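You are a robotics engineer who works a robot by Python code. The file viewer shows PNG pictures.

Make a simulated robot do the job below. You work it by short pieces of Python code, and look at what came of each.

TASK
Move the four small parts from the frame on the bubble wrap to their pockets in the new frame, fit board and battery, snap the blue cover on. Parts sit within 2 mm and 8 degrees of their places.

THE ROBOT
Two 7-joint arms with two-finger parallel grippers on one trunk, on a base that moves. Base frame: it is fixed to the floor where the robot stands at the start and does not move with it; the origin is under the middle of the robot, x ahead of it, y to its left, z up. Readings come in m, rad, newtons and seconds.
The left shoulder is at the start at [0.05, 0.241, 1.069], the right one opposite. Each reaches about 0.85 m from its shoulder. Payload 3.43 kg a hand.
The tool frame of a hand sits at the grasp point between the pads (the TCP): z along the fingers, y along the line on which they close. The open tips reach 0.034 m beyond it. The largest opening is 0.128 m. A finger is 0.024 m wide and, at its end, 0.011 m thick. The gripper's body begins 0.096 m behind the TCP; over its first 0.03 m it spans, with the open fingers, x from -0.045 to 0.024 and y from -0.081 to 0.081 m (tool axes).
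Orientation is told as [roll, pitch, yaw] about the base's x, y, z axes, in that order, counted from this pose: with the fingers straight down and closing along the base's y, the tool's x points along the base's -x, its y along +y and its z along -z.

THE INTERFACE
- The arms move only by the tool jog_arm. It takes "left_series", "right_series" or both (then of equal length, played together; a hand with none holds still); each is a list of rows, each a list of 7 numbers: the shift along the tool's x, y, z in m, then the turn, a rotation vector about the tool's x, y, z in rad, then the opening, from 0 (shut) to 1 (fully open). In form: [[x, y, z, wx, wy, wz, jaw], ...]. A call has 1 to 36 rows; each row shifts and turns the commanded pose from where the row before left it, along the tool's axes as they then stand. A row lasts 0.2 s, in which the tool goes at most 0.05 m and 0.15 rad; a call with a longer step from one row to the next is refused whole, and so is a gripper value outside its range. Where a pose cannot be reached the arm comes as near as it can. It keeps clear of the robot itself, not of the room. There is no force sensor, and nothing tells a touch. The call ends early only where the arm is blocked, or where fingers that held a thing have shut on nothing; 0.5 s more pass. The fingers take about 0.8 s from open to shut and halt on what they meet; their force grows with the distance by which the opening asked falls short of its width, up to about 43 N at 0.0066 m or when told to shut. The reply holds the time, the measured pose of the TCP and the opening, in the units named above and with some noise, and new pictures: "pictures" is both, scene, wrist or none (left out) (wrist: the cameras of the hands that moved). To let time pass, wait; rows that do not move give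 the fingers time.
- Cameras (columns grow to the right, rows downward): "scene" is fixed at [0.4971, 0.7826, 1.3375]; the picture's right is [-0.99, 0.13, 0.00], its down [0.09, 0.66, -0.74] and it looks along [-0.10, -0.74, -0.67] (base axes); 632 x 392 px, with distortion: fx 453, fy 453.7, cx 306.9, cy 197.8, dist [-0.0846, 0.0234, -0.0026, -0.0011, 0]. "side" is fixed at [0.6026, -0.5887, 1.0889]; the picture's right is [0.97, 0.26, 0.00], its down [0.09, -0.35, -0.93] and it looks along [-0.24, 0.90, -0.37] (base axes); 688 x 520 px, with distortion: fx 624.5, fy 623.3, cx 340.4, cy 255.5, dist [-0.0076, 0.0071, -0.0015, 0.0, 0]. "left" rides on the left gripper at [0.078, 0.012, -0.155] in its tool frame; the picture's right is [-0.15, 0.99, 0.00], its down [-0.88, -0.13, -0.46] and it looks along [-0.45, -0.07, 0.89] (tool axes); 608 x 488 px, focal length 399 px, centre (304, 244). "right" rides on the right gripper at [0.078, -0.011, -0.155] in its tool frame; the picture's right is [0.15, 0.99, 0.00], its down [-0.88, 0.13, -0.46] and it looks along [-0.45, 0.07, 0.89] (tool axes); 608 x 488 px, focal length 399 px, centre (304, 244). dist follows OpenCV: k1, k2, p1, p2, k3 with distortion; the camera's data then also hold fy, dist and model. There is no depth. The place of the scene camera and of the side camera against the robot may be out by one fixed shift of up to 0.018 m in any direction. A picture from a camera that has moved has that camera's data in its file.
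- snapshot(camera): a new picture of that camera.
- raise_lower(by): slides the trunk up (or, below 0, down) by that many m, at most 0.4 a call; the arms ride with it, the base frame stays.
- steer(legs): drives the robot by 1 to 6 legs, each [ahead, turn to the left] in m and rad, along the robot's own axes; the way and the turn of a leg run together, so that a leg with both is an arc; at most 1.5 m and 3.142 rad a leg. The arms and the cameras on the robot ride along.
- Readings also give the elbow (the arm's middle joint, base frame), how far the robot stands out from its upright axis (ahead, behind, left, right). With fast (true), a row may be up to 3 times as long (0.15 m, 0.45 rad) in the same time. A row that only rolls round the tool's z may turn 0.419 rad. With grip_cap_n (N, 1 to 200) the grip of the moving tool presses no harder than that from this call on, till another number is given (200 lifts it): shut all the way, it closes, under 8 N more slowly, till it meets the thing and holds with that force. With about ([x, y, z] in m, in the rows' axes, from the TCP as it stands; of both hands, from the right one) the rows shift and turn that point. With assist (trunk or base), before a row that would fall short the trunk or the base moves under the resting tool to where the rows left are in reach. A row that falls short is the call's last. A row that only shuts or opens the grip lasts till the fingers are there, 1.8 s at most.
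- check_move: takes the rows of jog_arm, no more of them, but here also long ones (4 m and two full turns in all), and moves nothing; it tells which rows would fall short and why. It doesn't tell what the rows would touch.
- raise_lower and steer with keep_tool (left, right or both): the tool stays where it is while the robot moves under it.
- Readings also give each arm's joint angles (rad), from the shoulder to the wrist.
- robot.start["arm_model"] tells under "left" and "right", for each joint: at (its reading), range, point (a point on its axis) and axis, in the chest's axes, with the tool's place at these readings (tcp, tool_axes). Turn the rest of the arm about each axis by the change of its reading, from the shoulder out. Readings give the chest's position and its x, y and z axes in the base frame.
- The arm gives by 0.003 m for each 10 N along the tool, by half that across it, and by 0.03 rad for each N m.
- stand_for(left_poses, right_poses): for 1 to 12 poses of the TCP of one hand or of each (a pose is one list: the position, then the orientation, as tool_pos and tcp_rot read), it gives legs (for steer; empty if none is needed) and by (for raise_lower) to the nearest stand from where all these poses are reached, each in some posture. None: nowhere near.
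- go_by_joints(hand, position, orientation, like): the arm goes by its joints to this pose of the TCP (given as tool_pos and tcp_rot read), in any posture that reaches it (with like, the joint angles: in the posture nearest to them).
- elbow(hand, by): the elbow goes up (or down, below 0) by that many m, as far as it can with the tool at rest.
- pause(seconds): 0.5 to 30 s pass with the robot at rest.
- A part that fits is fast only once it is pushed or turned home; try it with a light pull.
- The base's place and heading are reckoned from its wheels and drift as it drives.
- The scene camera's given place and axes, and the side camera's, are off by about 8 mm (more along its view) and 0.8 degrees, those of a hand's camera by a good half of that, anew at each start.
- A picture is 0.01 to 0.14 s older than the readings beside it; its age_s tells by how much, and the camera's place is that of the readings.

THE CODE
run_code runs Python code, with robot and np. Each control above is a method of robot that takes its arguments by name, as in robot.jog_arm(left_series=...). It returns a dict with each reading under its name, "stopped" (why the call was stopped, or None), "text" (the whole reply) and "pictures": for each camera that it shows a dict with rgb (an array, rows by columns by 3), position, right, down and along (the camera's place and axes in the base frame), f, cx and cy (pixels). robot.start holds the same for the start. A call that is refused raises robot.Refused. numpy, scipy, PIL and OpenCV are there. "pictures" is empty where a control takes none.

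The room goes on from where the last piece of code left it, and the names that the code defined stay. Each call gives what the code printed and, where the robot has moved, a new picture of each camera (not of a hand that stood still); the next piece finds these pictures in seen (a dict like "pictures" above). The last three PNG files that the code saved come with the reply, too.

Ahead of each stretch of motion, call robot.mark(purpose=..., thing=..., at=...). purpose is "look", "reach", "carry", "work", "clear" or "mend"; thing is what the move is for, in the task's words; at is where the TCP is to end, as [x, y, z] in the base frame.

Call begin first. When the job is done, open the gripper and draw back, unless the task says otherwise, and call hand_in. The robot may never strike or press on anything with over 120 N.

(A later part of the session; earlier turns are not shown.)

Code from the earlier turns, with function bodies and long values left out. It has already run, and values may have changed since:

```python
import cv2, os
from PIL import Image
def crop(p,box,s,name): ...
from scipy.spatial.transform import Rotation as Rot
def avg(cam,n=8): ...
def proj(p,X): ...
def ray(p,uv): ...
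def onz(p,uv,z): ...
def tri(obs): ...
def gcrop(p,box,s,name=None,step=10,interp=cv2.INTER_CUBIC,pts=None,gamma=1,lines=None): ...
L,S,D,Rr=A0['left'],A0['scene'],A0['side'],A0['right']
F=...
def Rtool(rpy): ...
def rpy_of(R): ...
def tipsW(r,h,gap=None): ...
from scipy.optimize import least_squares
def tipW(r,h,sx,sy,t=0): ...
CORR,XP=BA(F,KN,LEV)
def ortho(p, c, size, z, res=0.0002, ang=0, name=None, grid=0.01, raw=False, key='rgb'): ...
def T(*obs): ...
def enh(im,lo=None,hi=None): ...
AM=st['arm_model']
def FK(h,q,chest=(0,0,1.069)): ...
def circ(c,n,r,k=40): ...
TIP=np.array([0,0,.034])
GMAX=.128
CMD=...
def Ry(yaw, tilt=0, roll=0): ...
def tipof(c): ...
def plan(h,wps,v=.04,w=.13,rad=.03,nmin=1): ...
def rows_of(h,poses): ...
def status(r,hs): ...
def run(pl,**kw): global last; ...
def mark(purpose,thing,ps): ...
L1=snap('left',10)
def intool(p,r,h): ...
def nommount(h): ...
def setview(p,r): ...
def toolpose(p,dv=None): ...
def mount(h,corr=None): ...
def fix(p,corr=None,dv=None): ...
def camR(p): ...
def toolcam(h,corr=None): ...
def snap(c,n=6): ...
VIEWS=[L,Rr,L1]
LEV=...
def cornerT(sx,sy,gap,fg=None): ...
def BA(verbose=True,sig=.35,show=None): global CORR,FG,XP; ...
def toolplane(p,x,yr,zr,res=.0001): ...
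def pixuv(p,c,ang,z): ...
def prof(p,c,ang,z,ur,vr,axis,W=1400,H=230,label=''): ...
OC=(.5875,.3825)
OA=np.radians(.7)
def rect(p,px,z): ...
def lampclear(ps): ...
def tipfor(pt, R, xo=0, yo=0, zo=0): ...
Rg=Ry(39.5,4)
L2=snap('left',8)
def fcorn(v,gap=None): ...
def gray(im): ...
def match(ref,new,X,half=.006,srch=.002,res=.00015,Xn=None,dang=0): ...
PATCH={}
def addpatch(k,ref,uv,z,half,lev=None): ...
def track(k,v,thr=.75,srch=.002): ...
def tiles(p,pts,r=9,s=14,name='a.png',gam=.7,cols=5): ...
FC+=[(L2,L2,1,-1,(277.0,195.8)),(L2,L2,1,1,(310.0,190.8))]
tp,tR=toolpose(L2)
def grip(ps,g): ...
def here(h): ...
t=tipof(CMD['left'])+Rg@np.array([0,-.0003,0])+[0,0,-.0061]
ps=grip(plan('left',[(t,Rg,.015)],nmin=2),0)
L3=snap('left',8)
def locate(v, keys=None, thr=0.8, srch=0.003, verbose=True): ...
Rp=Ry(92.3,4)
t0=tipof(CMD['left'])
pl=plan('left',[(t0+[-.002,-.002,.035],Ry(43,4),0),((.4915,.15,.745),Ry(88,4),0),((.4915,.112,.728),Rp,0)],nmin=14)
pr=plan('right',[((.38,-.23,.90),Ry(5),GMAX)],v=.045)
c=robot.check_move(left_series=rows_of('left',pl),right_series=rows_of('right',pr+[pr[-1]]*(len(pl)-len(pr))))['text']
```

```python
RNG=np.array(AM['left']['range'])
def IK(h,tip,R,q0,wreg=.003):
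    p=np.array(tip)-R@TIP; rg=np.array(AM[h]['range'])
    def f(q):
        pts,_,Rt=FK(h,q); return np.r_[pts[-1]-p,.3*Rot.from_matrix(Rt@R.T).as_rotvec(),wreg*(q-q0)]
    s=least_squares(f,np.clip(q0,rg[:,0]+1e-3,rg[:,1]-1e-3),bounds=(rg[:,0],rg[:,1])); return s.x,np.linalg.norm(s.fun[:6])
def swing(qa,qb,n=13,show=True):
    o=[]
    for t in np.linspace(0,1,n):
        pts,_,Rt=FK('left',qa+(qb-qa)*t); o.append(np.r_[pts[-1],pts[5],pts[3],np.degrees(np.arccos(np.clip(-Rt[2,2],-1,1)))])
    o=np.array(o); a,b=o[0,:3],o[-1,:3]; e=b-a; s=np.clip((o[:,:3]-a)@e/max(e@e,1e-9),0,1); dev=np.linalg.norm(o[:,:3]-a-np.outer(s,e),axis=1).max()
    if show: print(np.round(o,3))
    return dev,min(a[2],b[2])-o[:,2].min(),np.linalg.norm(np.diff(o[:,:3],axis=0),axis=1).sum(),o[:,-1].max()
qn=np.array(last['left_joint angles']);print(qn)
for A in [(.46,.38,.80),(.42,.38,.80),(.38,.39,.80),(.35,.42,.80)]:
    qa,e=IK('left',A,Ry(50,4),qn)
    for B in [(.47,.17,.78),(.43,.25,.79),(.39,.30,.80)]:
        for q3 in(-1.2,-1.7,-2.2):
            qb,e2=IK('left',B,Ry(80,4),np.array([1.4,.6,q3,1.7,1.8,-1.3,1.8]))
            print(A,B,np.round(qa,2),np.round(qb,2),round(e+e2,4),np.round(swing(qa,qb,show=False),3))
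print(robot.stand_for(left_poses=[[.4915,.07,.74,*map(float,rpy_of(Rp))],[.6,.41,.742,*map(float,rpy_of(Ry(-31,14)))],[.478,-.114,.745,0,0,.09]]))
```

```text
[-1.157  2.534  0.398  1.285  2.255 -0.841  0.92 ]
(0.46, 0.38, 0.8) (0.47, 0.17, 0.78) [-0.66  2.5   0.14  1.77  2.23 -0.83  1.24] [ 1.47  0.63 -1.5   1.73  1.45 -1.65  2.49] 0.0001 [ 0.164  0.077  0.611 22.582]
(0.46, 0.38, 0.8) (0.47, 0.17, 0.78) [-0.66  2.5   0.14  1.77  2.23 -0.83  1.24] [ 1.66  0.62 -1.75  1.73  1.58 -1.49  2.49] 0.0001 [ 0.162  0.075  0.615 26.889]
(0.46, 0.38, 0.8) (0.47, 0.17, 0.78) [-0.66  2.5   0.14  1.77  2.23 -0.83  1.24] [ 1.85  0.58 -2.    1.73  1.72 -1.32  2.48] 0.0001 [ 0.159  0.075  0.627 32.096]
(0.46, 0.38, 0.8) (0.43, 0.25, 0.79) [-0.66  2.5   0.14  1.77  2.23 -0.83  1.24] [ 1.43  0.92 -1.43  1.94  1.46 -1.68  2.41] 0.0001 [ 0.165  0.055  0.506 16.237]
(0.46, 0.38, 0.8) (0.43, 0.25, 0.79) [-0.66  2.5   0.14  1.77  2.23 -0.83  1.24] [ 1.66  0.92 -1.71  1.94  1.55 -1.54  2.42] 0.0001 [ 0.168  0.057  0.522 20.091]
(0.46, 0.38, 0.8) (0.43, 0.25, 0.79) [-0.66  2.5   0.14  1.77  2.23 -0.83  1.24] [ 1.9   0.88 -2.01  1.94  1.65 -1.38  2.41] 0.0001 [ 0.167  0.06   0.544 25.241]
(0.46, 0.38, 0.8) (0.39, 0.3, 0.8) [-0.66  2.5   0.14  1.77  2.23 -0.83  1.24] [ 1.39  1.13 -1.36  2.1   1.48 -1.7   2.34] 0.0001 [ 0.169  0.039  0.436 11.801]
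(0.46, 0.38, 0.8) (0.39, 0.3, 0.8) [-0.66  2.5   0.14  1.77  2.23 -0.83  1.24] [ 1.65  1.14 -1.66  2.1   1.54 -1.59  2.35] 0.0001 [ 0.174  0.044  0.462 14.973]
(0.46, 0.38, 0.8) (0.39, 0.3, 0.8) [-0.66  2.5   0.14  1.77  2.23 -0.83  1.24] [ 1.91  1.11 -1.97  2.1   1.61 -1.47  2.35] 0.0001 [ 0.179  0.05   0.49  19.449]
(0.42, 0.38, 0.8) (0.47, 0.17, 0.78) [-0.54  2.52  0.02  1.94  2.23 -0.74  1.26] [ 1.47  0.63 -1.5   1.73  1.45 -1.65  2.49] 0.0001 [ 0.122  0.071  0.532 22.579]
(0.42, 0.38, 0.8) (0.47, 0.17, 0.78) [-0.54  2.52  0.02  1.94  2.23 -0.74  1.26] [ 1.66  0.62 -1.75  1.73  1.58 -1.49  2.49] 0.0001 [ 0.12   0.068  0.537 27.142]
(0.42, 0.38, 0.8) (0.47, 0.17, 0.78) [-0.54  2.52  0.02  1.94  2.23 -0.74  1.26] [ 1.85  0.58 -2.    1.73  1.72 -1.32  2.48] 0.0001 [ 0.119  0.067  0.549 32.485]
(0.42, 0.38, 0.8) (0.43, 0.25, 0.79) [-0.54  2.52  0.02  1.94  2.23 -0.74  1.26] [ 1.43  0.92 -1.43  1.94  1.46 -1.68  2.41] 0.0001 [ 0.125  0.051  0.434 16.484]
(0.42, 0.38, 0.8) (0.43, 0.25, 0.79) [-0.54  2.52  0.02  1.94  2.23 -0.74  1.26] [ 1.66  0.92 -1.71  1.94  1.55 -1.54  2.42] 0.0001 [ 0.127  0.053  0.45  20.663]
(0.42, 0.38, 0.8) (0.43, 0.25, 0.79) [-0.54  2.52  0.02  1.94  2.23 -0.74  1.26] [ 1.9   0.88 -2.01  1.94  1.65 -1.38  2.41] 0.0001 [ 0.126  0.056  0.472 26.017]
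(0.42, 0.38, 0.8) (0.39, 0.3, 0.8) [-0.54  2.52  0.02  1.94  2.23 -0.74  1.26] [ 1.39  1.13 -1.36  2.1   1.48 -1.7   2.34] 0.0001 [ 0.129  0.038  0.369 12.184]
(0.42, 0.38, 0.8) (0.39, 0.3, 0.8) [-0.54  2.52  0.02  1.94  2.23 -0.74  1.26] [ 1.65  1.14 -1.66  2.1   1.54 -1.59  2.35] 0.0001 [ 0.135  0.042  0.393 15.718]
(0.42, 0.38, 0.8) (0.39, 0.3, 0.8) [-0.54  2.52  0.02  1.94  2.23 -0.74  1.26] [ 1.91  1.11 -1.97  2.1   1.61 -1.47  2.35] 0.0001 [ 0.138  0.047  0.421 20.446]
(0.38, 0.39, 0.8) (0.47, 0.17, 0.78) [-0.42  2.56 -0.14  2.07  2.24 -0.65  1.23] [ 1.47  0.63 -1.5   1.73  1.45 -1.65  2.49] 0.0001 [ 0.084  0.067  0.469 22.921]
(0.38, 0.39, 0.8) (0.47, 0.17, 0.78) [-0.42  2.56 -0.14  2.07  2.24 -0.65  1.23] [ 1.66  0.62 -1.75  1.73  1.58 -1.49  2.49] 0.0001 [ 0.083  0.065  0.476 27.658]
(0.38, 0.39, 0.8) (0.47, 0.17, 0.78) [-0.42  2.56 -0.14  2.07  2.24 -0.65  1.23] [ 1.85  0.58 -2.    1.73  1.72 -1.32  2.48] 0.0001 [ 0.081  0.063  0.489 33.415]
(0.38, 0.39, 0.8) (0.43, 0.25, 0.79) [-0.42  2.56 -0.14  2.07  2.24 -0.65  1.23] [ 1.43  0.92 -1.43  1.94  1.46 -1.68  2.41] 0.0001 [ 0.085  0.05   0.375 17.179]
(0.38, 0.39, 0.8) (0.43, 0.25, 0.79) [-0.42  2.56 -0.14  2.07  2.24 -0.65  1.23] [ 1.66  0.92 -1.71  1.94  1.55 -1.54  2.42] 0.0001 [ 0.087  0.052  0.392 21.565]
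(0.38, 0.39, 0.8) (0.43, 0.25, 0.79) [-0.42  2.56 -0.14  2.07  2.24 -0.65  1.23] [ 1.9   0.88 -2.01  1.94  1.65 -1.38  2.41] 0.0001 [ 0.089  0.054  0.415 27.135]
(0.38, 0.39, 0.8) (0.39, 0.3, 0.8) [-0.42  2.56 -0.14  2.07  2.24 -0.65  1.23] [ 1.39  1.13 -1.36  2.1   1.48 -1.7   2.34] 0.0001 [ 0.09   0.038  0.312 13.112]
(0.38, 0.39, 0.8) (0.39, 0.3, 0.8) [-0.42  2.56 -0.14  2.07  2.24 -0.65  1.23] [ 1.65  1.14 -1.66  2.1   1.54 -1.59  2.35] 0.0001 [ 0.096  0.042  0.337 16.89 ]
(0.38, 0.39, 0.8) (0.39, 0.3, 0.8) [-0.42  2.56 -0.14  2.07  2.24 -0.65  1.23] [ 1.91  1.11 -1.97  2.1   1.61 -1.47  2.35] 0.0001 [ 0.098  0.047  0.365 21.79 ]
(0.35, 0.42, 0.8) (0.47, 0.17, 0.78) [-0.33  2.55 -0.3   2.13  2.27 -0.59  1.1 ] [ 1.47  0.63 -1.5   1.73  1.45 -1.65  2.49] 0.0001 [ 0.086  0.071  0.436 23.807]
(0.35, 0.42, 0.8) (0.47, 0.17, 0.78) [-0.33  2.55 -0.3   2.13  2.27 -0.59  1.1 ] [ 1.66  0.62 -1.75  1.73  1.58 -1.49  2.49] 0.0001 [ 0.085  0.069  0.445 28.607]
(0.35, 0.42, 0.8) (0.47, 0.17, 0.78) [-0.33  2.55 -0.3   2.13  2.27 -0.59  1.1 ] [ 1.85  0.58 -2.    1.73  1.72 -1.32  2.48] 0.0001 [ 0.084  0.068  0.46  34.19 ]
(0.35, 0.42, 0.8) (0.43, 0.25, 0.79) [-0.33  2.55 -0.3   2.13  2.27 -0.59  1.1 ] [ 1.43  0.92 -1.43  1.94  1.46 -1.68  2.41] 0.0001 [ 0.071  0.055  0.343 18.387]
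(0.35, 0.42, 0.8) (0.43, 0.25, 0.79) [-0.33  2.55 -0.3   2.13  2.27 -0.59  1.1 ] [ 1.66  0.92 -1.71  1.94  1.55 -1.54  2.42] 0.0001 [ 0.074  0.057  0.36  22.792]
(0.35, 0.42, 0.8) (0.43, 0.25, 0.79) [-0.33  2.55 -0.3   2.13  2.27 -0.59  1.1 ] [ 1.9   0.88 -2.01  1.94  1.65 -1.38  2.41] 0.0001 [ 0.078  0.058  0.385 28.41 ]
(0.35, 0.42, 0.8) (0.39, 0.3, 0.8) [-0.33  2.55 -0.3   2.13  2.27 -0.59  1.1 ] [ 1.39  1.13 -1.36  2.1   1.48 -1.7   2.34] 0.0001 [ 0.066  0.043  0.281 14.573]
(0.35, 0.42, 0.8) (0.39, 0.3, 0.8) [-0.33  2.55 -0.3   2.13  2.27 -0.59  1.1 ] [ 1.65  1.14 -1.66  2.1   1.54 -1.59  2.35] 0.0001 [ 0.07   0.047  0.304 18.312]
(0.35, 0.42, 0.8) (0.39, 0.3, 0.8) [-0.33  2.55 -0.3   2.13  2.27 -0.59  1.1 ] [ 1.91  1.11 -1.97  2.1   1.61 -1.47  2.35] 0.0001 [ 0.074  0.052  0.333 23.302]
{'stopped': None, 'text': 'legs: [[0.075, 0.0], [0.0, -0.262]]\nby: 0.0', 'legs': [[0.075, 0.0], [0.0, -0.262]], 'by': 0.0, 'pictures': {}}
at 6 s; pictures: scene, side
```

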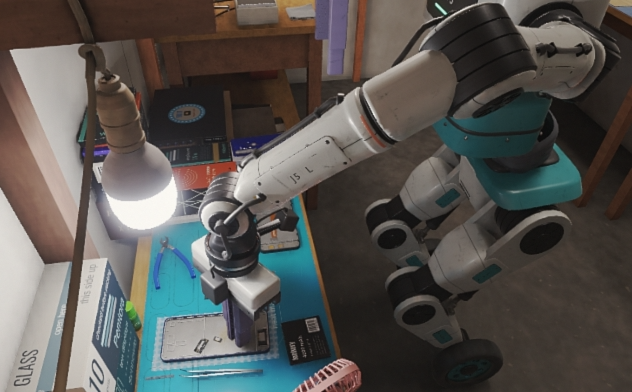

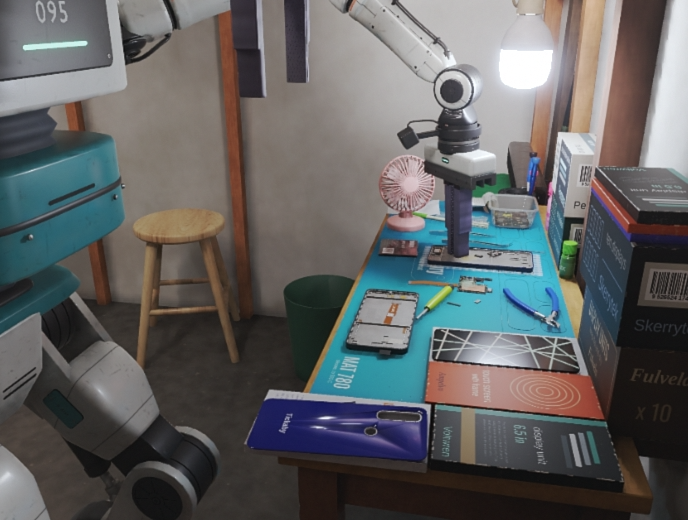

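```python
t0=tipof(CMD['left'])
pl=plan('left',[(t0+[-.003,0,.03],Ry(41,4),0),((.41,.39,.815),Ry(55,4),0)],nmin=9)
pr=plan('right',[((.38,-.23,.90),Ry(5),GMAX)],v=.045)
print(len(pl),len(pr),lampclear(pl))
c=robot.check_move(left_series=rows_of('left',pl),right_series=rows_of('right',pr+[pr[-1]]*(len(pl)-len(pr))))['text']; print(c)
if 'short' not in c:
    mark('carry','small part (camera module)',pl)
    r=run({'left':pl,'right':pr}); print(r['text'])
    qa=np.array(r['left_joint angles'])
    for B in [(.45,.21,.77),(.43,.25,.78)]:
        for q3 in(-.8,-1.2,-1.5):
            qb,e2=IK('left',B,Ry(80,4),np.array([1.3,.8,q3,1.9,1.5,-1.6,2.3])); print(B,np.round(qb,2),np.round(swing(qa,qb,show=False),3))
    swing(qa,qb)
```

```text
9 9 [ 22.  23.  41.  64.  76.  87. 101. 113. 118.]
every row is in reach
left t 8.4 tip cmd [0.41  0.39  0.815] read-cmd mm [ 0.3 -0.3 -2.1] rot err deg [ 0.09  0.01 -0.22] gap 0.0076 stopped None
right t 8.4 tip cmd [ 0.38 -0.23  0.9 ] read-cmd mm [-0.8  1.1  1.7] rot err deg [ 0.01 -0.06  0.16] gap 0.1282 stopped None
time: 8.4
left_tool_pos: [0.4089, 0.3877, 0.8468]
left_tcp_rot: [0.001, -0.071, 0.956]
left_finger_gap: 0.0076
left_joint angles: [-0.489, 2.269, 0.166, 1.958, 1.97, -0.993, 1.48]
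left_elbow: [0.1633, 0.4777, 1.2378]
right_tool_pos: [0.3792, -0.2289, 0.9357]
right_tcp_rot: [0.0, -0.001, 0.09]
right_finger_gap: 0.1282
right_joint angles: [1.826, 0.974, -1.517, 2.07, -1.316, 1.733, -2.112]
right_elbow: [0.2334, -0.4884, 1.1187]
left joints allow a turn about the tool's z of: [4.538, -1.745]
right joints allow a turn about the tool's z of: [5.411, -0.873]
trunk travel left (down, up): [-0.24, 0.161]
robot x, y, heading: [-0.0017, -0.0006, -0.002]
stands out: [0.472, 0.28, 0.55, 0.547]
chest position: [-0.0004, -0.0002, 1.0691]
chest axes: [[1.0, 0.0, -0.0001], [0.0, 1.0, -0.0001], [0.0001, 0.0001, 1.0]]
(0.45, 0.21, 0.77) [ 1.17  0.73 -1.16  1.84  1.27 -1.83  2.41] [ 0.1    0.049  0.425 12.149]
(0.45, 0.21, 0.77) [ 1.3   0.76 -1.33  1.84  1.36 -1.73  2.44] [ 0.098  0.048  0.423 14.258]
(0.45, 0.21, 0.77) [ 1.41  0.77 -1.46  1.84  1.42 -1.65  2.46] [ 0.097  0.048  0.422 16.14 ]
(0.43, 0.25, 0.78) [ 1.14  0.87 -1.11  1.94  1.31 -1.84  2.37] [0.097 0.04  0.369 9.601]
(0.43, 0.25, 0.78) [ 1.29  0.9  -1.29  1.94  1.39 -1.74  2.4 ] [ 0.097  0.04   0.371 11.534]
(0.43, 0.25, 0.78) [ 1.41  0.92 -1.44  1.94  1.44 -1.66  2.41] [ 0.096  0.041  0.373 13.315]
[[ 0.409  0.388  0.848  0.399  0.374  1.084  0.162  0.476  1.238  4.164]
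 [ 0.393  0.428  0.855  0.38   0.415  1.09   0.125  0.499  1.225  4.377]
 [ 0.375  0.453  0.851  0.362  0.448  1.087  0.093  0.518  1.203  3.542]
 [ 0.36   0.464  0.839  0.347  0.469  1.075  0.071  0.533  1.174  3.273]
 [ 0.35   0.46   0.822  0.34   0.478  1.057  0.058  0.543  1.14   5.204]
 [ 0.347  0.444  0.804  0.341  0.476  1.038  0.057  0.55   1.105  8.12 ]
 [ 0.351  0.418  0.788  0.349  0.463  1.02   0.066  0.551  1.072 10.866]
 [ 0.36   0.387  0.778  0.364  0.439  1.008  0.086  0.549  1.044 12.767]
 [ 0.372  0.353  0.773  0.381  0.407  1.003  0.113  0.542  1.023 13.315]
 [ 0.385  0.32   0.775  0.399  0.367  1.006  0.146  0.531  1.011 12.124]
 [ 0.399  0.29   0.782  0.414  0.324  1.016  0.182  0.516  1.01   8.944]
 [ 0.414  0.265  0.795  0.423  0.277  1.031  0.219  0.497  1.02   3.722]
 [ 0.43   0.248  0.814  0.427  0.232  1.049  0.252  0.476  1.04   3.999]]
at 8 s; pictures: scene, right, left, side
```

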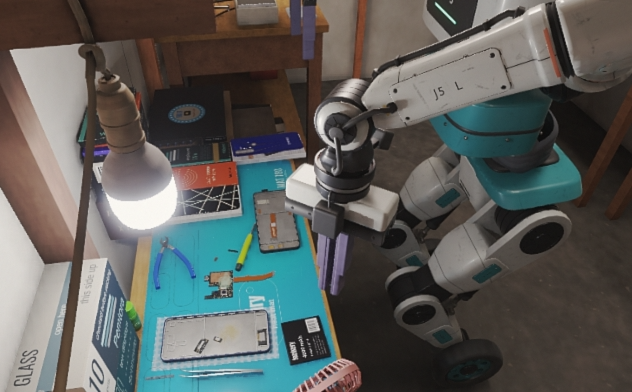

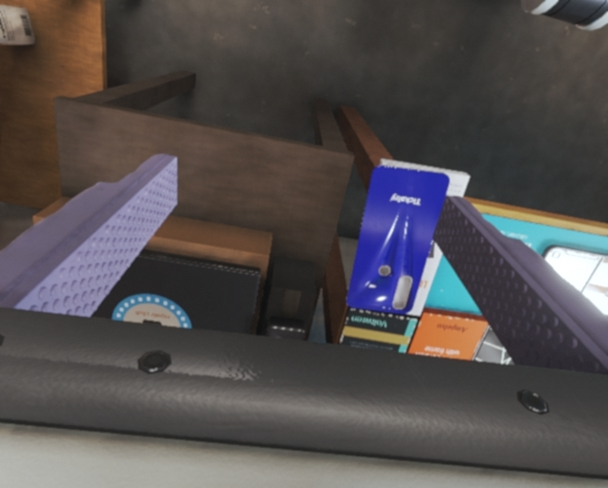

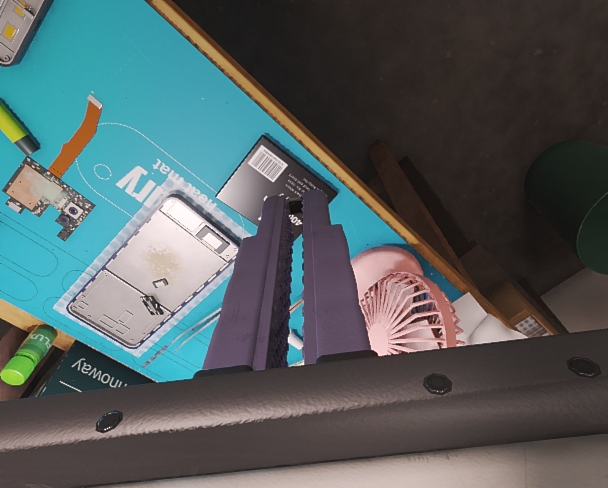

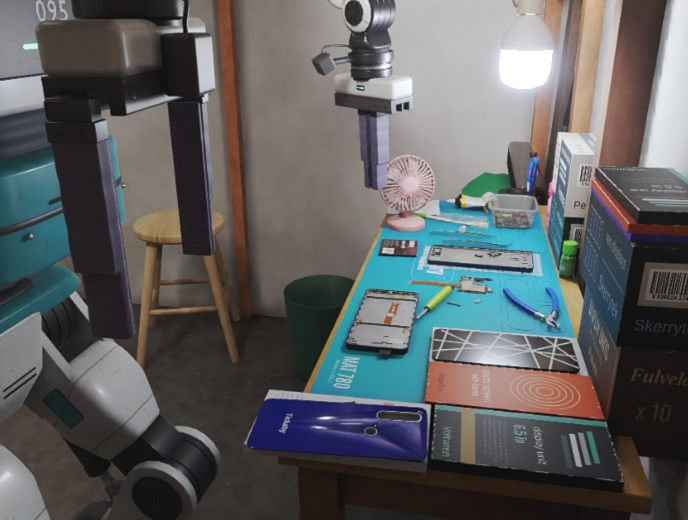

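```python
L3b=snap('left',8); R2=snap('right',8); D3=snap('side',3)
B=np.array([.44,.23,.785]); RB=Ry(82,4)
qb,e2=IK('left',B,RB,np.array([1.35,.8,-1.4,1.9,1.4,-1.7,2.4])); print(np.round(qb,2),swing(qa,qb,show=False))
pB=B-RB@TIP
robot.mark(purpose='carry',thing='small part (camera module)',at=[float(x) for x in pB])
r=robot.go_by_joints(hand='left',position=[float(x) for x in pB],orientation=[float(x) for x in rpy_of(RB)],like=[float(x) for x in qb]); last=r
print(r['text']); CMD['left']=dict(p=pB,R=RB,g=0); status(r,['left'])
pl=plan('left',[((.4915,.112,.728),Rp,0)])
c=robot.check_move(left_series=rows_of('left',pl+plan('left',[((.4925,.072,.706),Rp,0)])[-1:]))['text']; print(c)
if 'short' not in c and not r['stopped'] and r['left_finger_gap']>.005:
    mark('carry','small part (camera module)',pl)
    r=run({'left':pl}); print(r['left_joint angles'],r['chest position'])
    L4=snap('left',10); D4=snap('side',3); S4=snap('scene',3)
    NC=np.array([.474,.1355]);NA=np.radians(-87.7)
    ortho(L4,NC,(.18,.09),.705,.00012,ang=NA,name='a.png')
```

```text
[ 1.37  0.84 -1.37  1.89  1.42 -1.72  2.46] (0.0946194190892669, 0.04787159594170176, 0.39263013948447917, 14.175908877906682)
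Traceback (most recent call last):
  File "code25", line 7, in <module>
    r=robot.go_by_joints(hand='left',position=[float(x) for x in pB],orientation=[float(x) for x in rpy_of(RB)],like=[float(x) for x in qb]); last=r
Refused: it found no way there; nothing moved
at 8 s; pictures: scene, side
```

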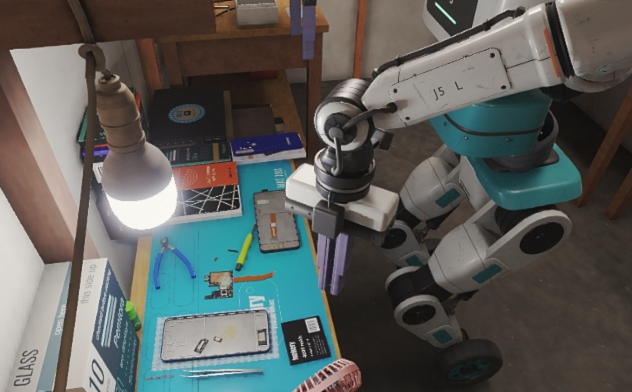

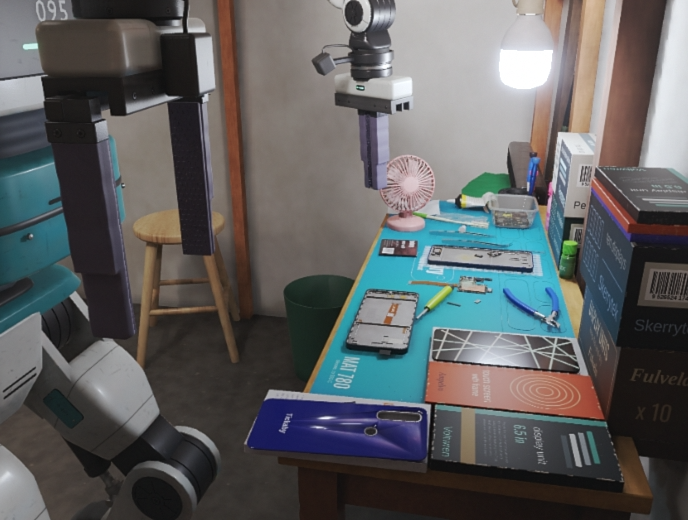

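```python
ok=False
for B,yaw,q0 in [((.43,.25,.77),80,[1.1,.85,-1.05]),((.41,.28,.77),75,[1.0,.95,-.95]),((.39,.31,.78),70,[.9,1.1,-.85]),((.37,.35,.79),65,[.8,1.2,-.8])]:
    B=np.array(B);RB=Ry(yaw,4); qb,e2=IK('left',B,RB,np.array(q0+[1.9,1.35,-1.8,2.3])); sw=swing(qa,qb,show=False); print(B,np.round(qb,2),np.round(sw,3))
    pB=B-RB@TIP
    if pB[2]-sw[1]<.765: continue
    robot.mark(purpose='carry',thing='small part (camera module)',at=[float(x) for x in pB])
    try:
        r=robot.go_by_joints(hand='left',position=[float(x) for x in pB],orientation=[float(x) for x in rpy_of(RB)],like=[float(x) for x in qb]); last=r; ok=True
        print(r['text']); CMD['left']=dict(p=pB,R=RB,g=0); status(r,['left']); break
    except robot.Refused as e: print('refused',e)
```

```text
[0.43 0.25 0.77] [ 1.1   0.86 -1.08  1.94  1.28 -1.84  2.36] [0.101 0.037 0.373 9.01 ]
time: 12.0
left_tool_pos: [0.4309, 0.2477, 0.8036]
left_tcp_rot: [0.003, -0.071, 1.403]
left_finger_gap: 0.0076
left_joint angles: [1.079, 0.848, -1.049, 1.936, 1.267, -1.859, 2.361]
left_elbow: [0.2439, 0.4595, 0.9744]
right_tool_pos: [0.3792, -0.2286, 0.9358]
right_tcp_rot: [0.0, -0.001, 0.09]
right_finger_gap: 0.1282
right_joint angles: [1.826, 0.972, -1.517, 2.07, -1.316, 1.733, -2.11]
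right_elbow: [0.2341, -0.4838, 1.1186]
trunk travel left (down, up): [-0.24, 0.161]
robot x, y, heading: [-0.0017, -0.0006, -0.002]
stands out: [0.497, 0.28, 0.533, 0.547]
chest position: [-0.0005, -0.0003, 1.0694]
chest axes: [[1.0, 0.0, 0.0], [0.0, 1.0, 0.0], [0.0, 0.0, 1.0]]
left t 12.0 tip cmd [0.43 0.25 0.77] read-cmd mm [ 1.2  0.1 -0.3] rot err deg [0.1  0.16 0.4 ] gap 0.0076 stopped None
at 12 s; pictures: scene, left, side
```

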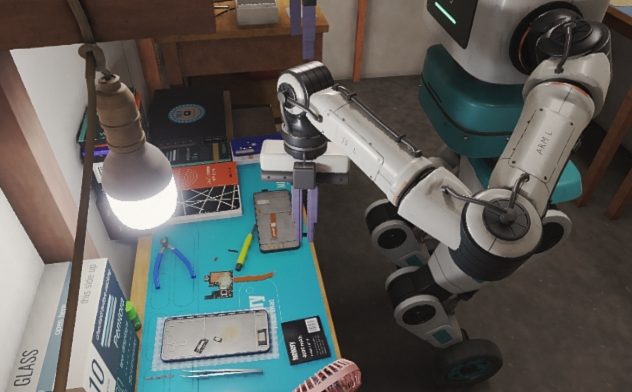

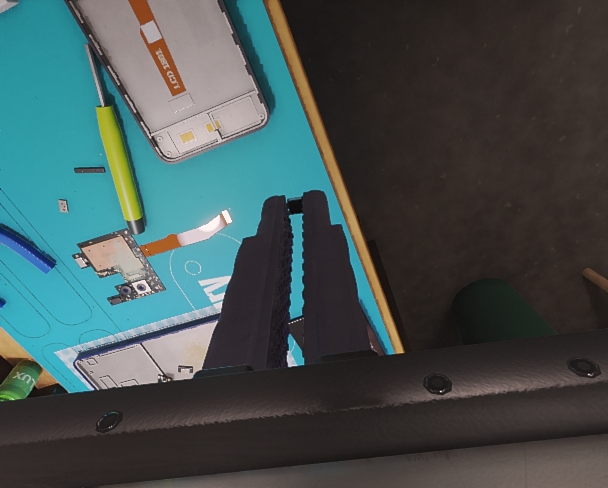

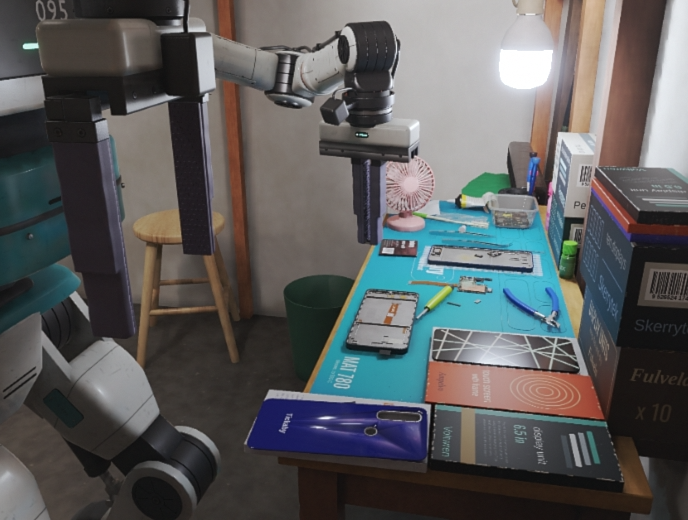

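```python
L3c=snap('left',8)
pl=plan('left',[((.4905,.112,.725),Rp,0)])
c=robot.check_move(left_series=rows_of('left',pl+plan('left',[((.4925,.072,.706),Rp,0)])[-1:]))['text']; print(c)
if 'short' not in c:
    mark('carry','small part (camera module)',pl)
    r=run({'left':pl}); print(r['left_joint angles'],r['chest position'])
    L4=snap('left',10); D4=snap('side',3); S4=snap('scene',3)
    NC=np.array([.474,.1355]);NA=np.radians(-87.7)
    ortho(L4,NC,(.18,.09),.705,.00012,ang=NA,name='a.png')
    ortho(L3c,NC,(.18,.09),.705,.00012,ang=NA,name='b.png')
```

```text
every row is in reach
left t 13.8 tip cmd [0.4905 0.112  0.725 ] read-cmd mm [-0.8 -0.6  0.9] rot err deg [-0.05 -0.    0.  ] gap 0.0076 stopped None
[1.152, 0.379, -1.21, 1.518, 1.133, -1.794, 2.639] [-0.0005, -0.0003, 1.0688]
at 14 s; pictures: scene, left, side, a.png, b.png
```

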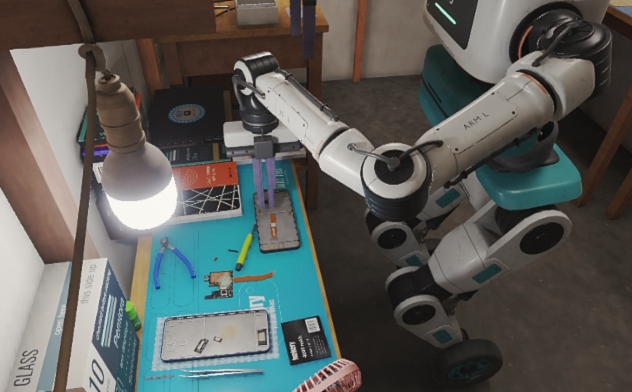

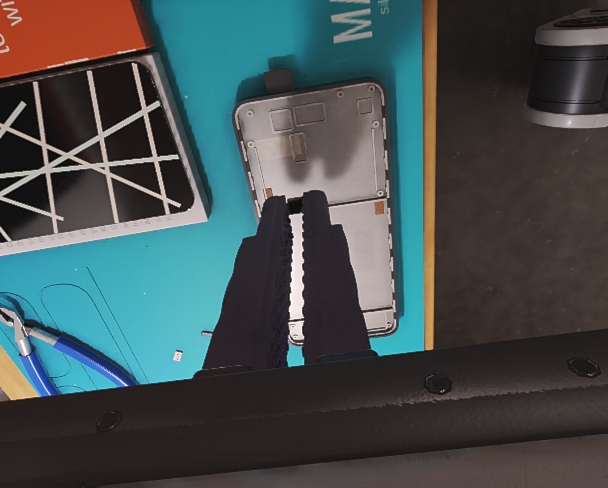

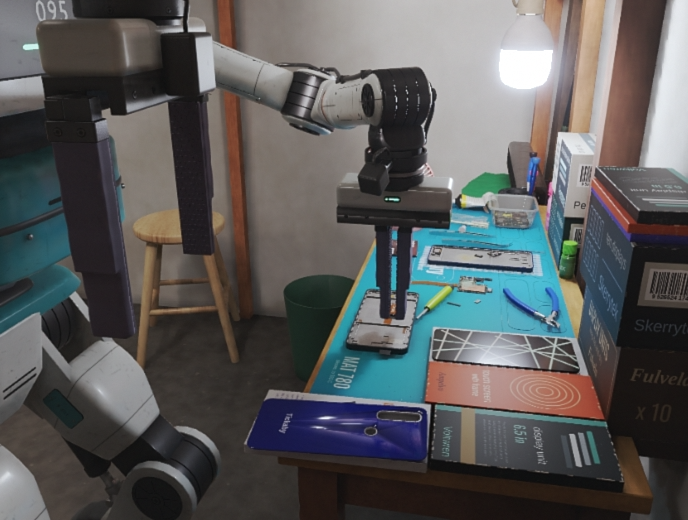

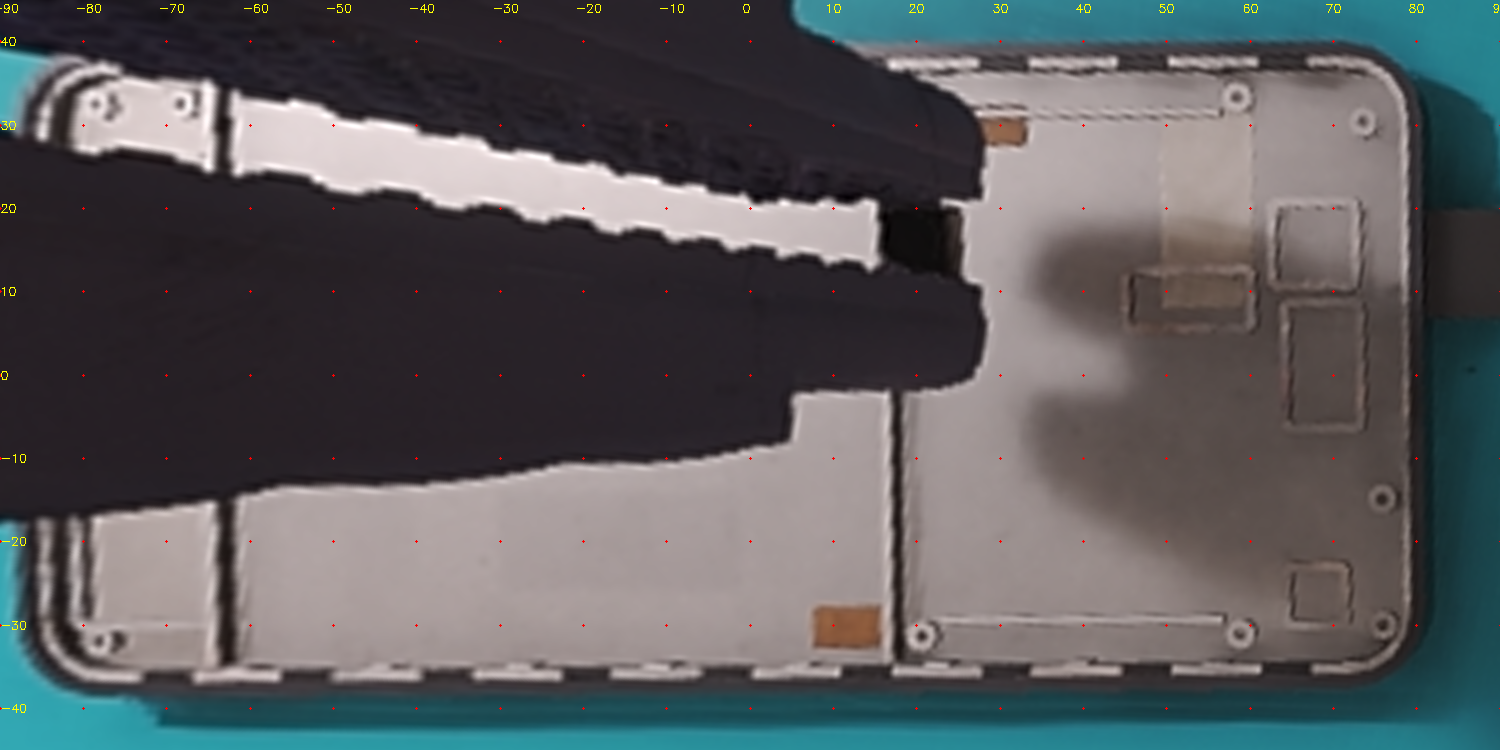

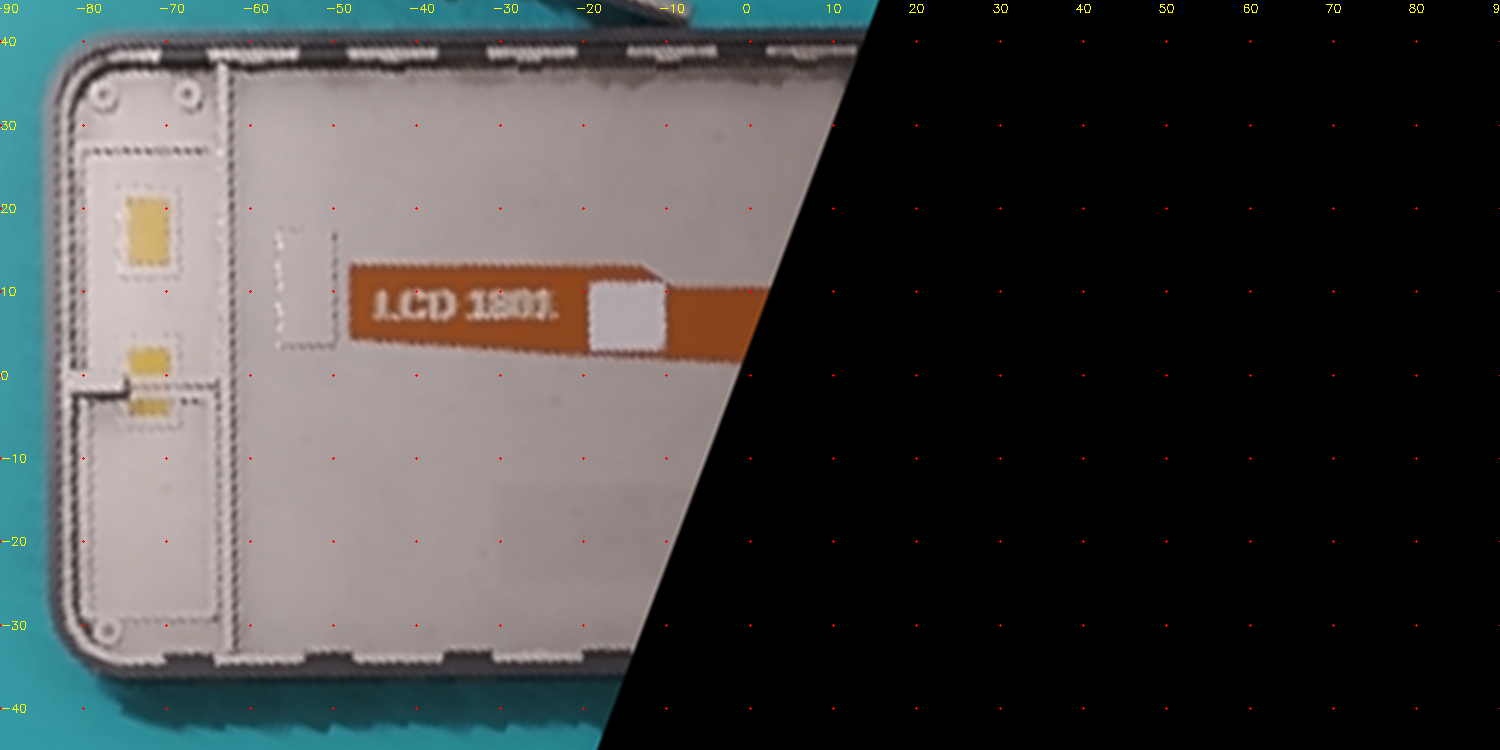

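```python
def NF(u,v,z=.705,c=None,a=None):
    c=NC if c is None else c; a=NA if a is None else a
    return np.array([c[0]+(np.cos(a)*u-np.sin(a)*v)*1e-3,c[1]+(np.sin(a)*u+np.cos(a)*v)*1e-3,z])
def OF(u,v,z=.705): return NF(u,v,z,OC,OA)
def addpatchX(k,ref,X,half,views,lev=None,thr=.8,srch=.003):
    addpatch(k,ref,tuple(proj(fix(ref),X)),X[2],half,lev); s=[track(k,v,thr,srch) for v in views]; print(k,s)
    if len(F[k])<2 and lev is None: del F[k],PATCH[k]
for k in list(PATCH): print(k,[track(k,v,.85,.003) for v in(L3b,L3c)])
addpatchX('n_or1',L4,NF(11.6,-30.2),.0052,[L,Rr,S],2)
addpatchX('n_white',L3c,NF(-14.6,7),.007,[L,Rr,S,D],2)
addpatchX('n_gold',L3c,NF(-72.3,17.3),.005,[L,L3b,S],2)
addpatchX('n_lcd',L3c,NF(-46,8.6),.007,[L,Rr,S],2)
addpatchX('n_b1',L4,NF(-76.8,32.3,.707),.0025,[L3c,L3b],thr=.6)
addpatchX('n_b2',L4,NF(-66.5,32.3,.707),.0025,[L3c,L3b],thr=.6)
addpatchX('n_b3',L4,NF(-76.6,-31.5,.707),.0025,[L3c],thr=.6)
addpatchX('mM',L4,onz(fix(L4),np.array([351.,29]),.7011),.008,[Rr,D],3)
addpatchX('bit2',L1,np.array([.5899,.2234,.7028]),.006,[L4,L3c],thr=.5)
addpatchX('bd1',L2,np.array([.575,.3005,.7045]),.008,[L3b,L3c,L])
addpatchX('bd2',L2,np.array([.590,.280,.7022]),.006,[L3b,L3c,L])
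addpatchX('bd3',L2,np.array([.562,.306,.7022]),.005,[L3b,L3c,L])
addpatchX('o_st',L1,OF(-21,-5),.013,[L3b,L])
addpatchX('o_b1',L2,OF(57.8,-31.2,.707),.003,[L3b,L1,L3c],thr=.7)
addpatchX('o_b2',L2,OF(75,-15.3,.707),.003,[L3b,L3c],thr=.7)
gcrop(L4,(0,50,220,260),5,'a.png');gcrop(L4,(225,65,400,225),7,'b.png',gamma=.8,step=10)
ortho(L3b,OC,(.18,.09),.7055,.00012,ang=OA,name='c.png');
```

```text
bt1 [0.24, 0.0]
bt2 [0.13, 0.0]
bt3 [0.33, 0.0]
bt4 [0.75, 0.13]
bt5 [0.0, 0.17]
mt1 [0.94, 0.0]
mt2 [0.95, 0.95]
mt3 [0.96, 0.31]
mt4 [0.47, 0.0]
mt5 [0.89, 0.69]
n_or1 [None, 0.5, 0.34]
n_white [0.78, 0.77, 0.56, 0.77]
n_gold [0.38, None, 0.41]
n_lcd [0.75, 0.76, 0.57]
n_b1 [0.82, None]
n_b2 [0.0, None]
n_b3 [0.0]
mM [0.73, 0.7]
bit2 [0.39, 0.54]
bd1 [0.92, 0.77, 0.84]
bd2 [0.92, 0.77, 0.86]
bd3 [0.87, 0.84, 0.83]
o_st [0.88, 0.87]
o_b1 [0.84, 0.52, 0.49]
o_b2 [0.79, 0.73]
at 14 s; pictures: a.png, b.png, c.png
```

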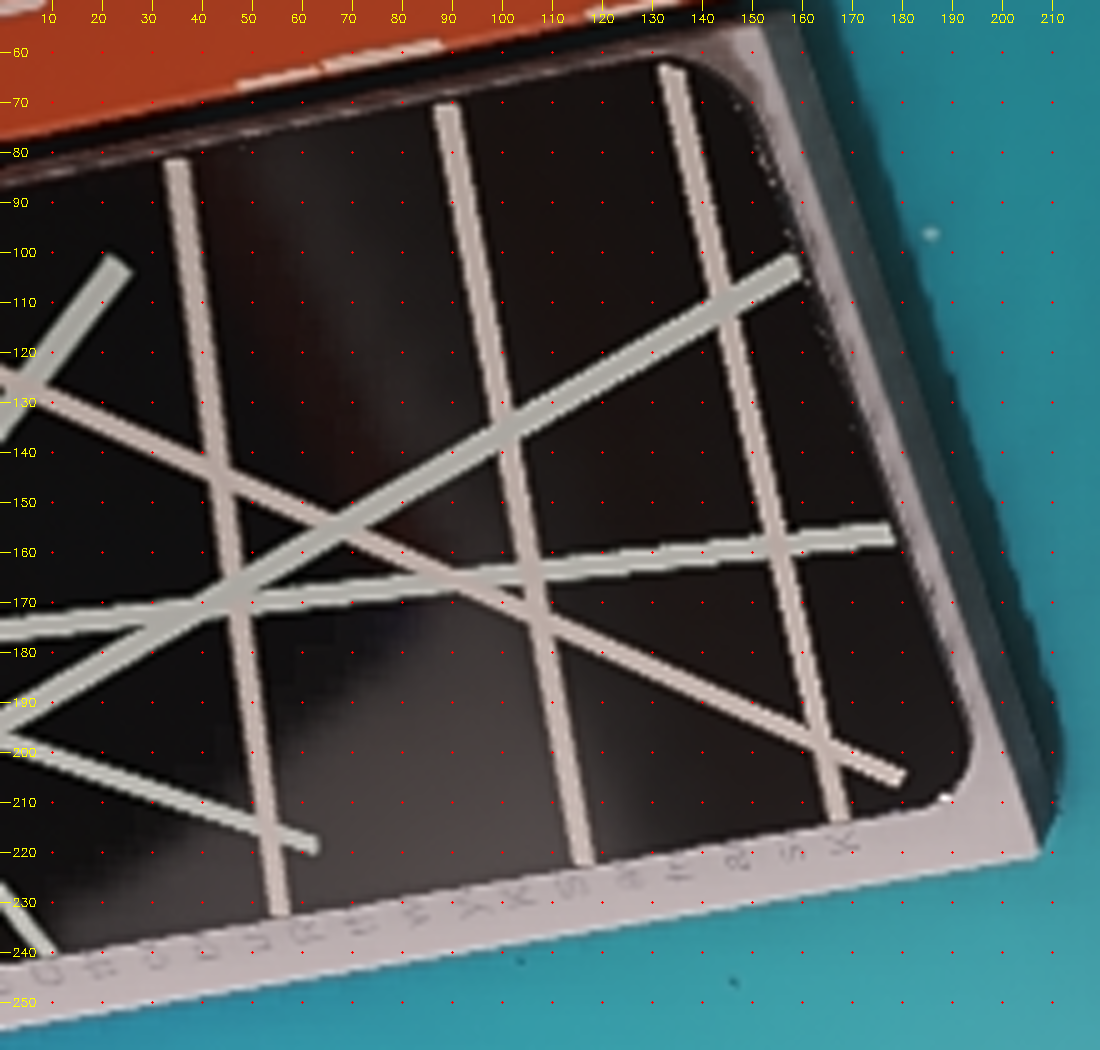

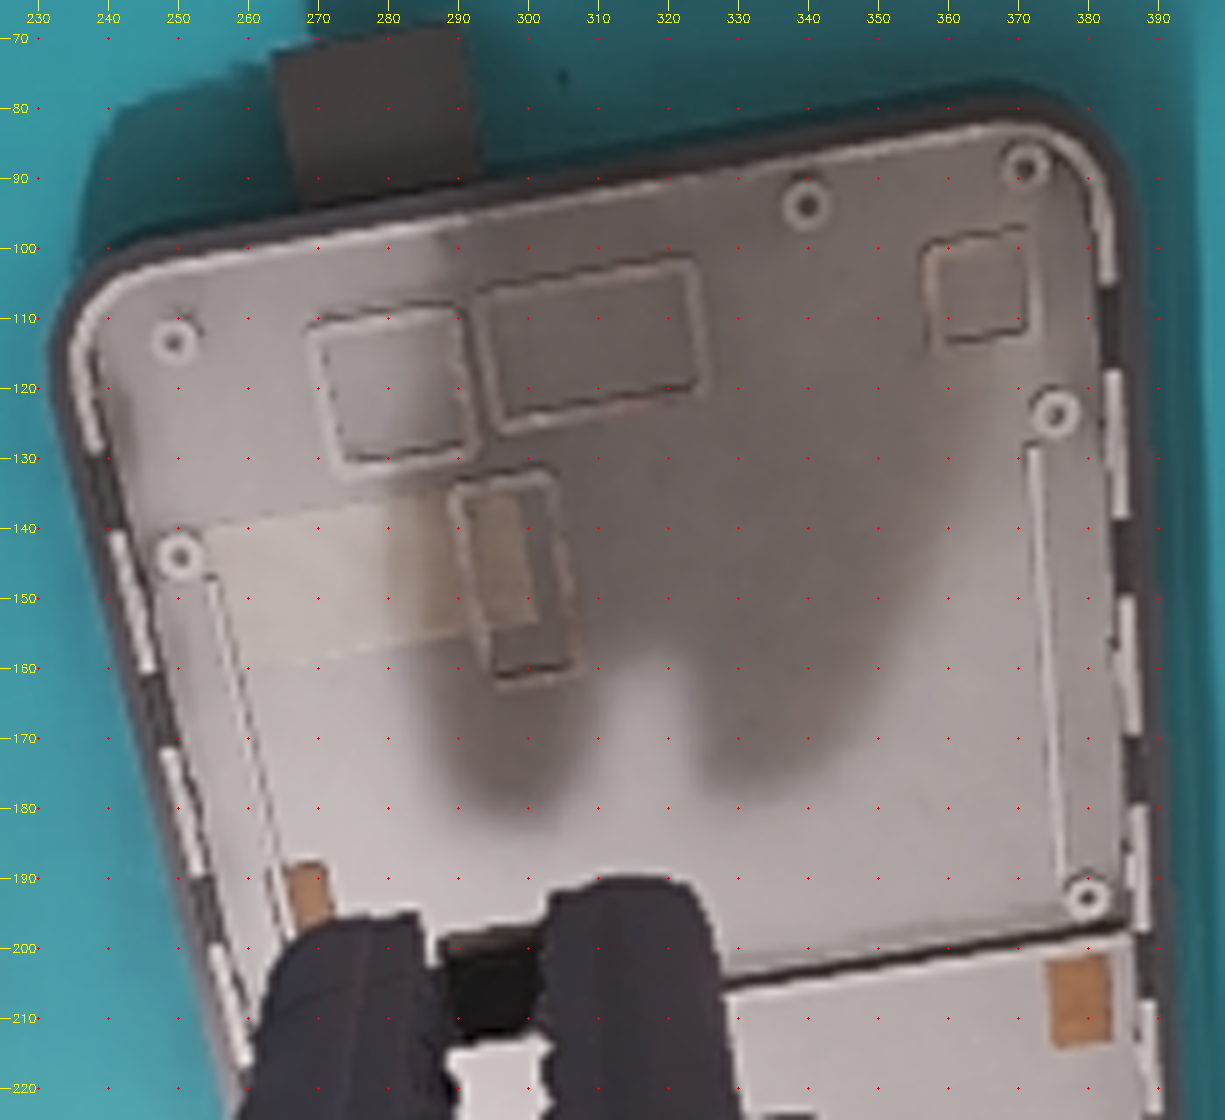

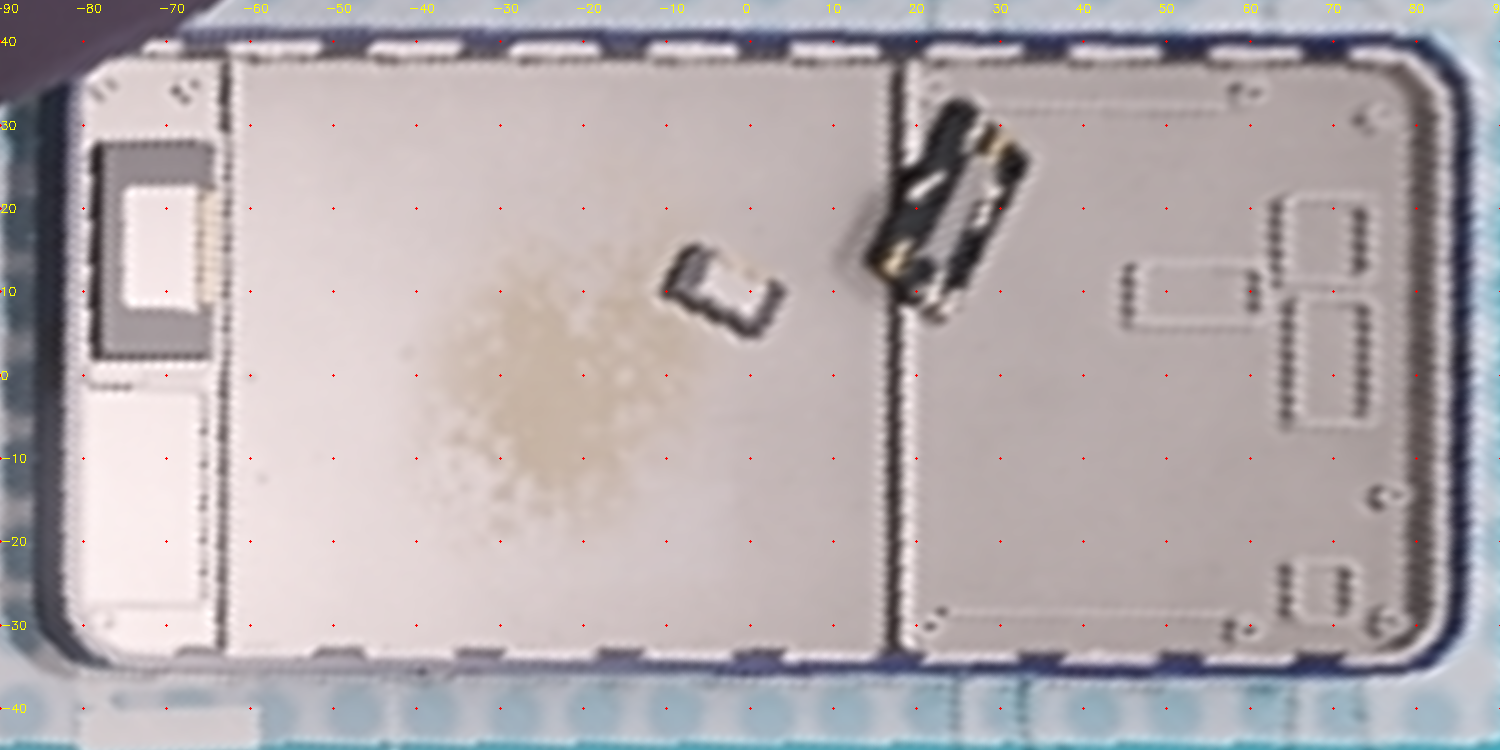

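```python
def foot(p,X):
    q=fix(p); d=np.array(X)-q['position']; r=np.linalg.norm(d); return r/q['f']/np.sqrt(abs(d[2])/r)*(1.8 if p['cam']=='right' else 1)
def match(ref,new,X,half=.006,srch=.002,res=.00015,Xn=None,dang=0):
    Xn=X if Xn is None else Xn; pad=int(.003/res); n=int(round(srch/res)); s0=int(2*half/res)
    O=lambda p,c,s,a:gray(ortho(p,c[:2],((s+.01)*res,(s+.01)*res),c[2],res,grid=0,key='rgbf',ang=a))
    a=O(ref,X,s0+2*pad,0); b=O(new,Xn,s0+2*n+2*pad,dang); fa,fb=foot(ref,X),foot(new,Xn); fm=max(fa,fb)
    def f(g,ff):
        g=np.sqrt(g.clip(0)+5); s1=np.sqrt((.75*fm)**2-(.5*ff)**2); return (cv2.GaussianBlur(g,(0,0),s1/res)-cv2.GaussianBlur(g,(0,0),max(.0015,2*fm)/res))[pad:-pad,pad:-pad].astype(np.float32)
    m=cv2.matchTemplate(f(b,fb),f(a,fa),cv2.TM_CCOEFF_NORMED); j,i=np.unravel_index(m.argmax(),m.shape)
    if not(0<i<m.shape[1]-1 and 0<j<m.shape[0]-1): return None,0
    di=.5*(m[j,i-1]-m[j,i+1])/(m[j,i-1]-2*m[j,i]+m[j,i+1]); dj=.5*(m[j-1,i]-m[j+1,i])/(m[j-1,i]-2*m[j,i]+m[j+1,i])
    d=np.array([(i+di-n)*res,-(j+dj-n)*res]); ca,sa=np.cos(dang),np.sin(dang)
    return proj(fix(new),np.array(Xn)+[ca*d[0]-sa*d[1],sa*d[0]+ca*d[1],0]),m[j,i]
for k,vs in [('n_or1',[Rr,S]),('n_white',[L,Rr,S,D]),('n_gold',[L,S,D]),('n_lcd',[L,Rr,S]),('mM',[Rr,D,S,R2]),('bd1',[L3c,L,S]),('bd2',[L3c,L,S])]: print(k,[track(k,v,.8,.003) for v in vs])
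for k in ['bit2','n_b1']:
    F.pop(k,None);PATCH.pop(k,None)
F['or1'].append((L4,(378.7,207.4)))
print(T((L4,(164.3,198.5)),(Rr,(315.7,257.5)),(L,(27.3,301.5))))
LEV.append([]); zg=T((L4,(164.3,198.5)),(Rr,(315.7,257.5)),(L,(27.3,301.5)))[0][2]
for i,uv in enumerate([(164.3,198.5),(155,158.5),(144.4,111),(101.3,136),(106,168),(46,168),(43.5,144.5)]):
    addpatchX(f'gl{i}',L4,onz(fix(L4),np.array(uv),zg),.008,[Rr,L,S,D],5)
a=tiles(L4,proj(fix(L4),[XP['bit'],NF(-76.8,32.3,.707),NF(-66.5,32.3,.707),NF(-76.6,-31.5,.707)]),cols=4,s=18,name=None,gam=1.3)
b=tiles(L3c,proj(fix(L3c),[XP['bit'],NF(-76.8,32.3,.707),NF(-66.5,32.3,.707),NF(-76.6,-31.5,.707)]),cols=4,s=18,name=None,gam=1.3)
Image.fromarray(np.vstack([a,b])).save('a.png')
```

```text
n_or1 [0.68, 0.0]
n_white [0.91, 0.89, 0.87, 0.96]
n_gold [0.73, 0.0, 0.0]
n_lcd [0.63, 0.98, 0.0]
mM [0.94, 0.9, 0.68, 0.0]
bd1 [0.86, 0.97, 0.89]
bd2 [0.81, 0.92, 0.78]
(array([0.5581, 0.0978, 0.7159]), [array([-1. , -1.3]), array([ 0.7, -0. ]), array([-0.3, -0. ])])
gl0 [0.96, 0.97, 0.97, 0.97]
gl1 [0.96, None, 0.91, 0.96]
gl2 [0.97, None, 0.94, 0.96]
gl3 [0.96, None, 0.96, 0.95]
gl4 [0.93, 0.98, 0.89, 0.96]
gl5 [0.94, 0.3, 0.96, 0.97]
gl6 [0.95, 0.94, 0.98, 0.95]
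at 14 s; pictures: a.png
```

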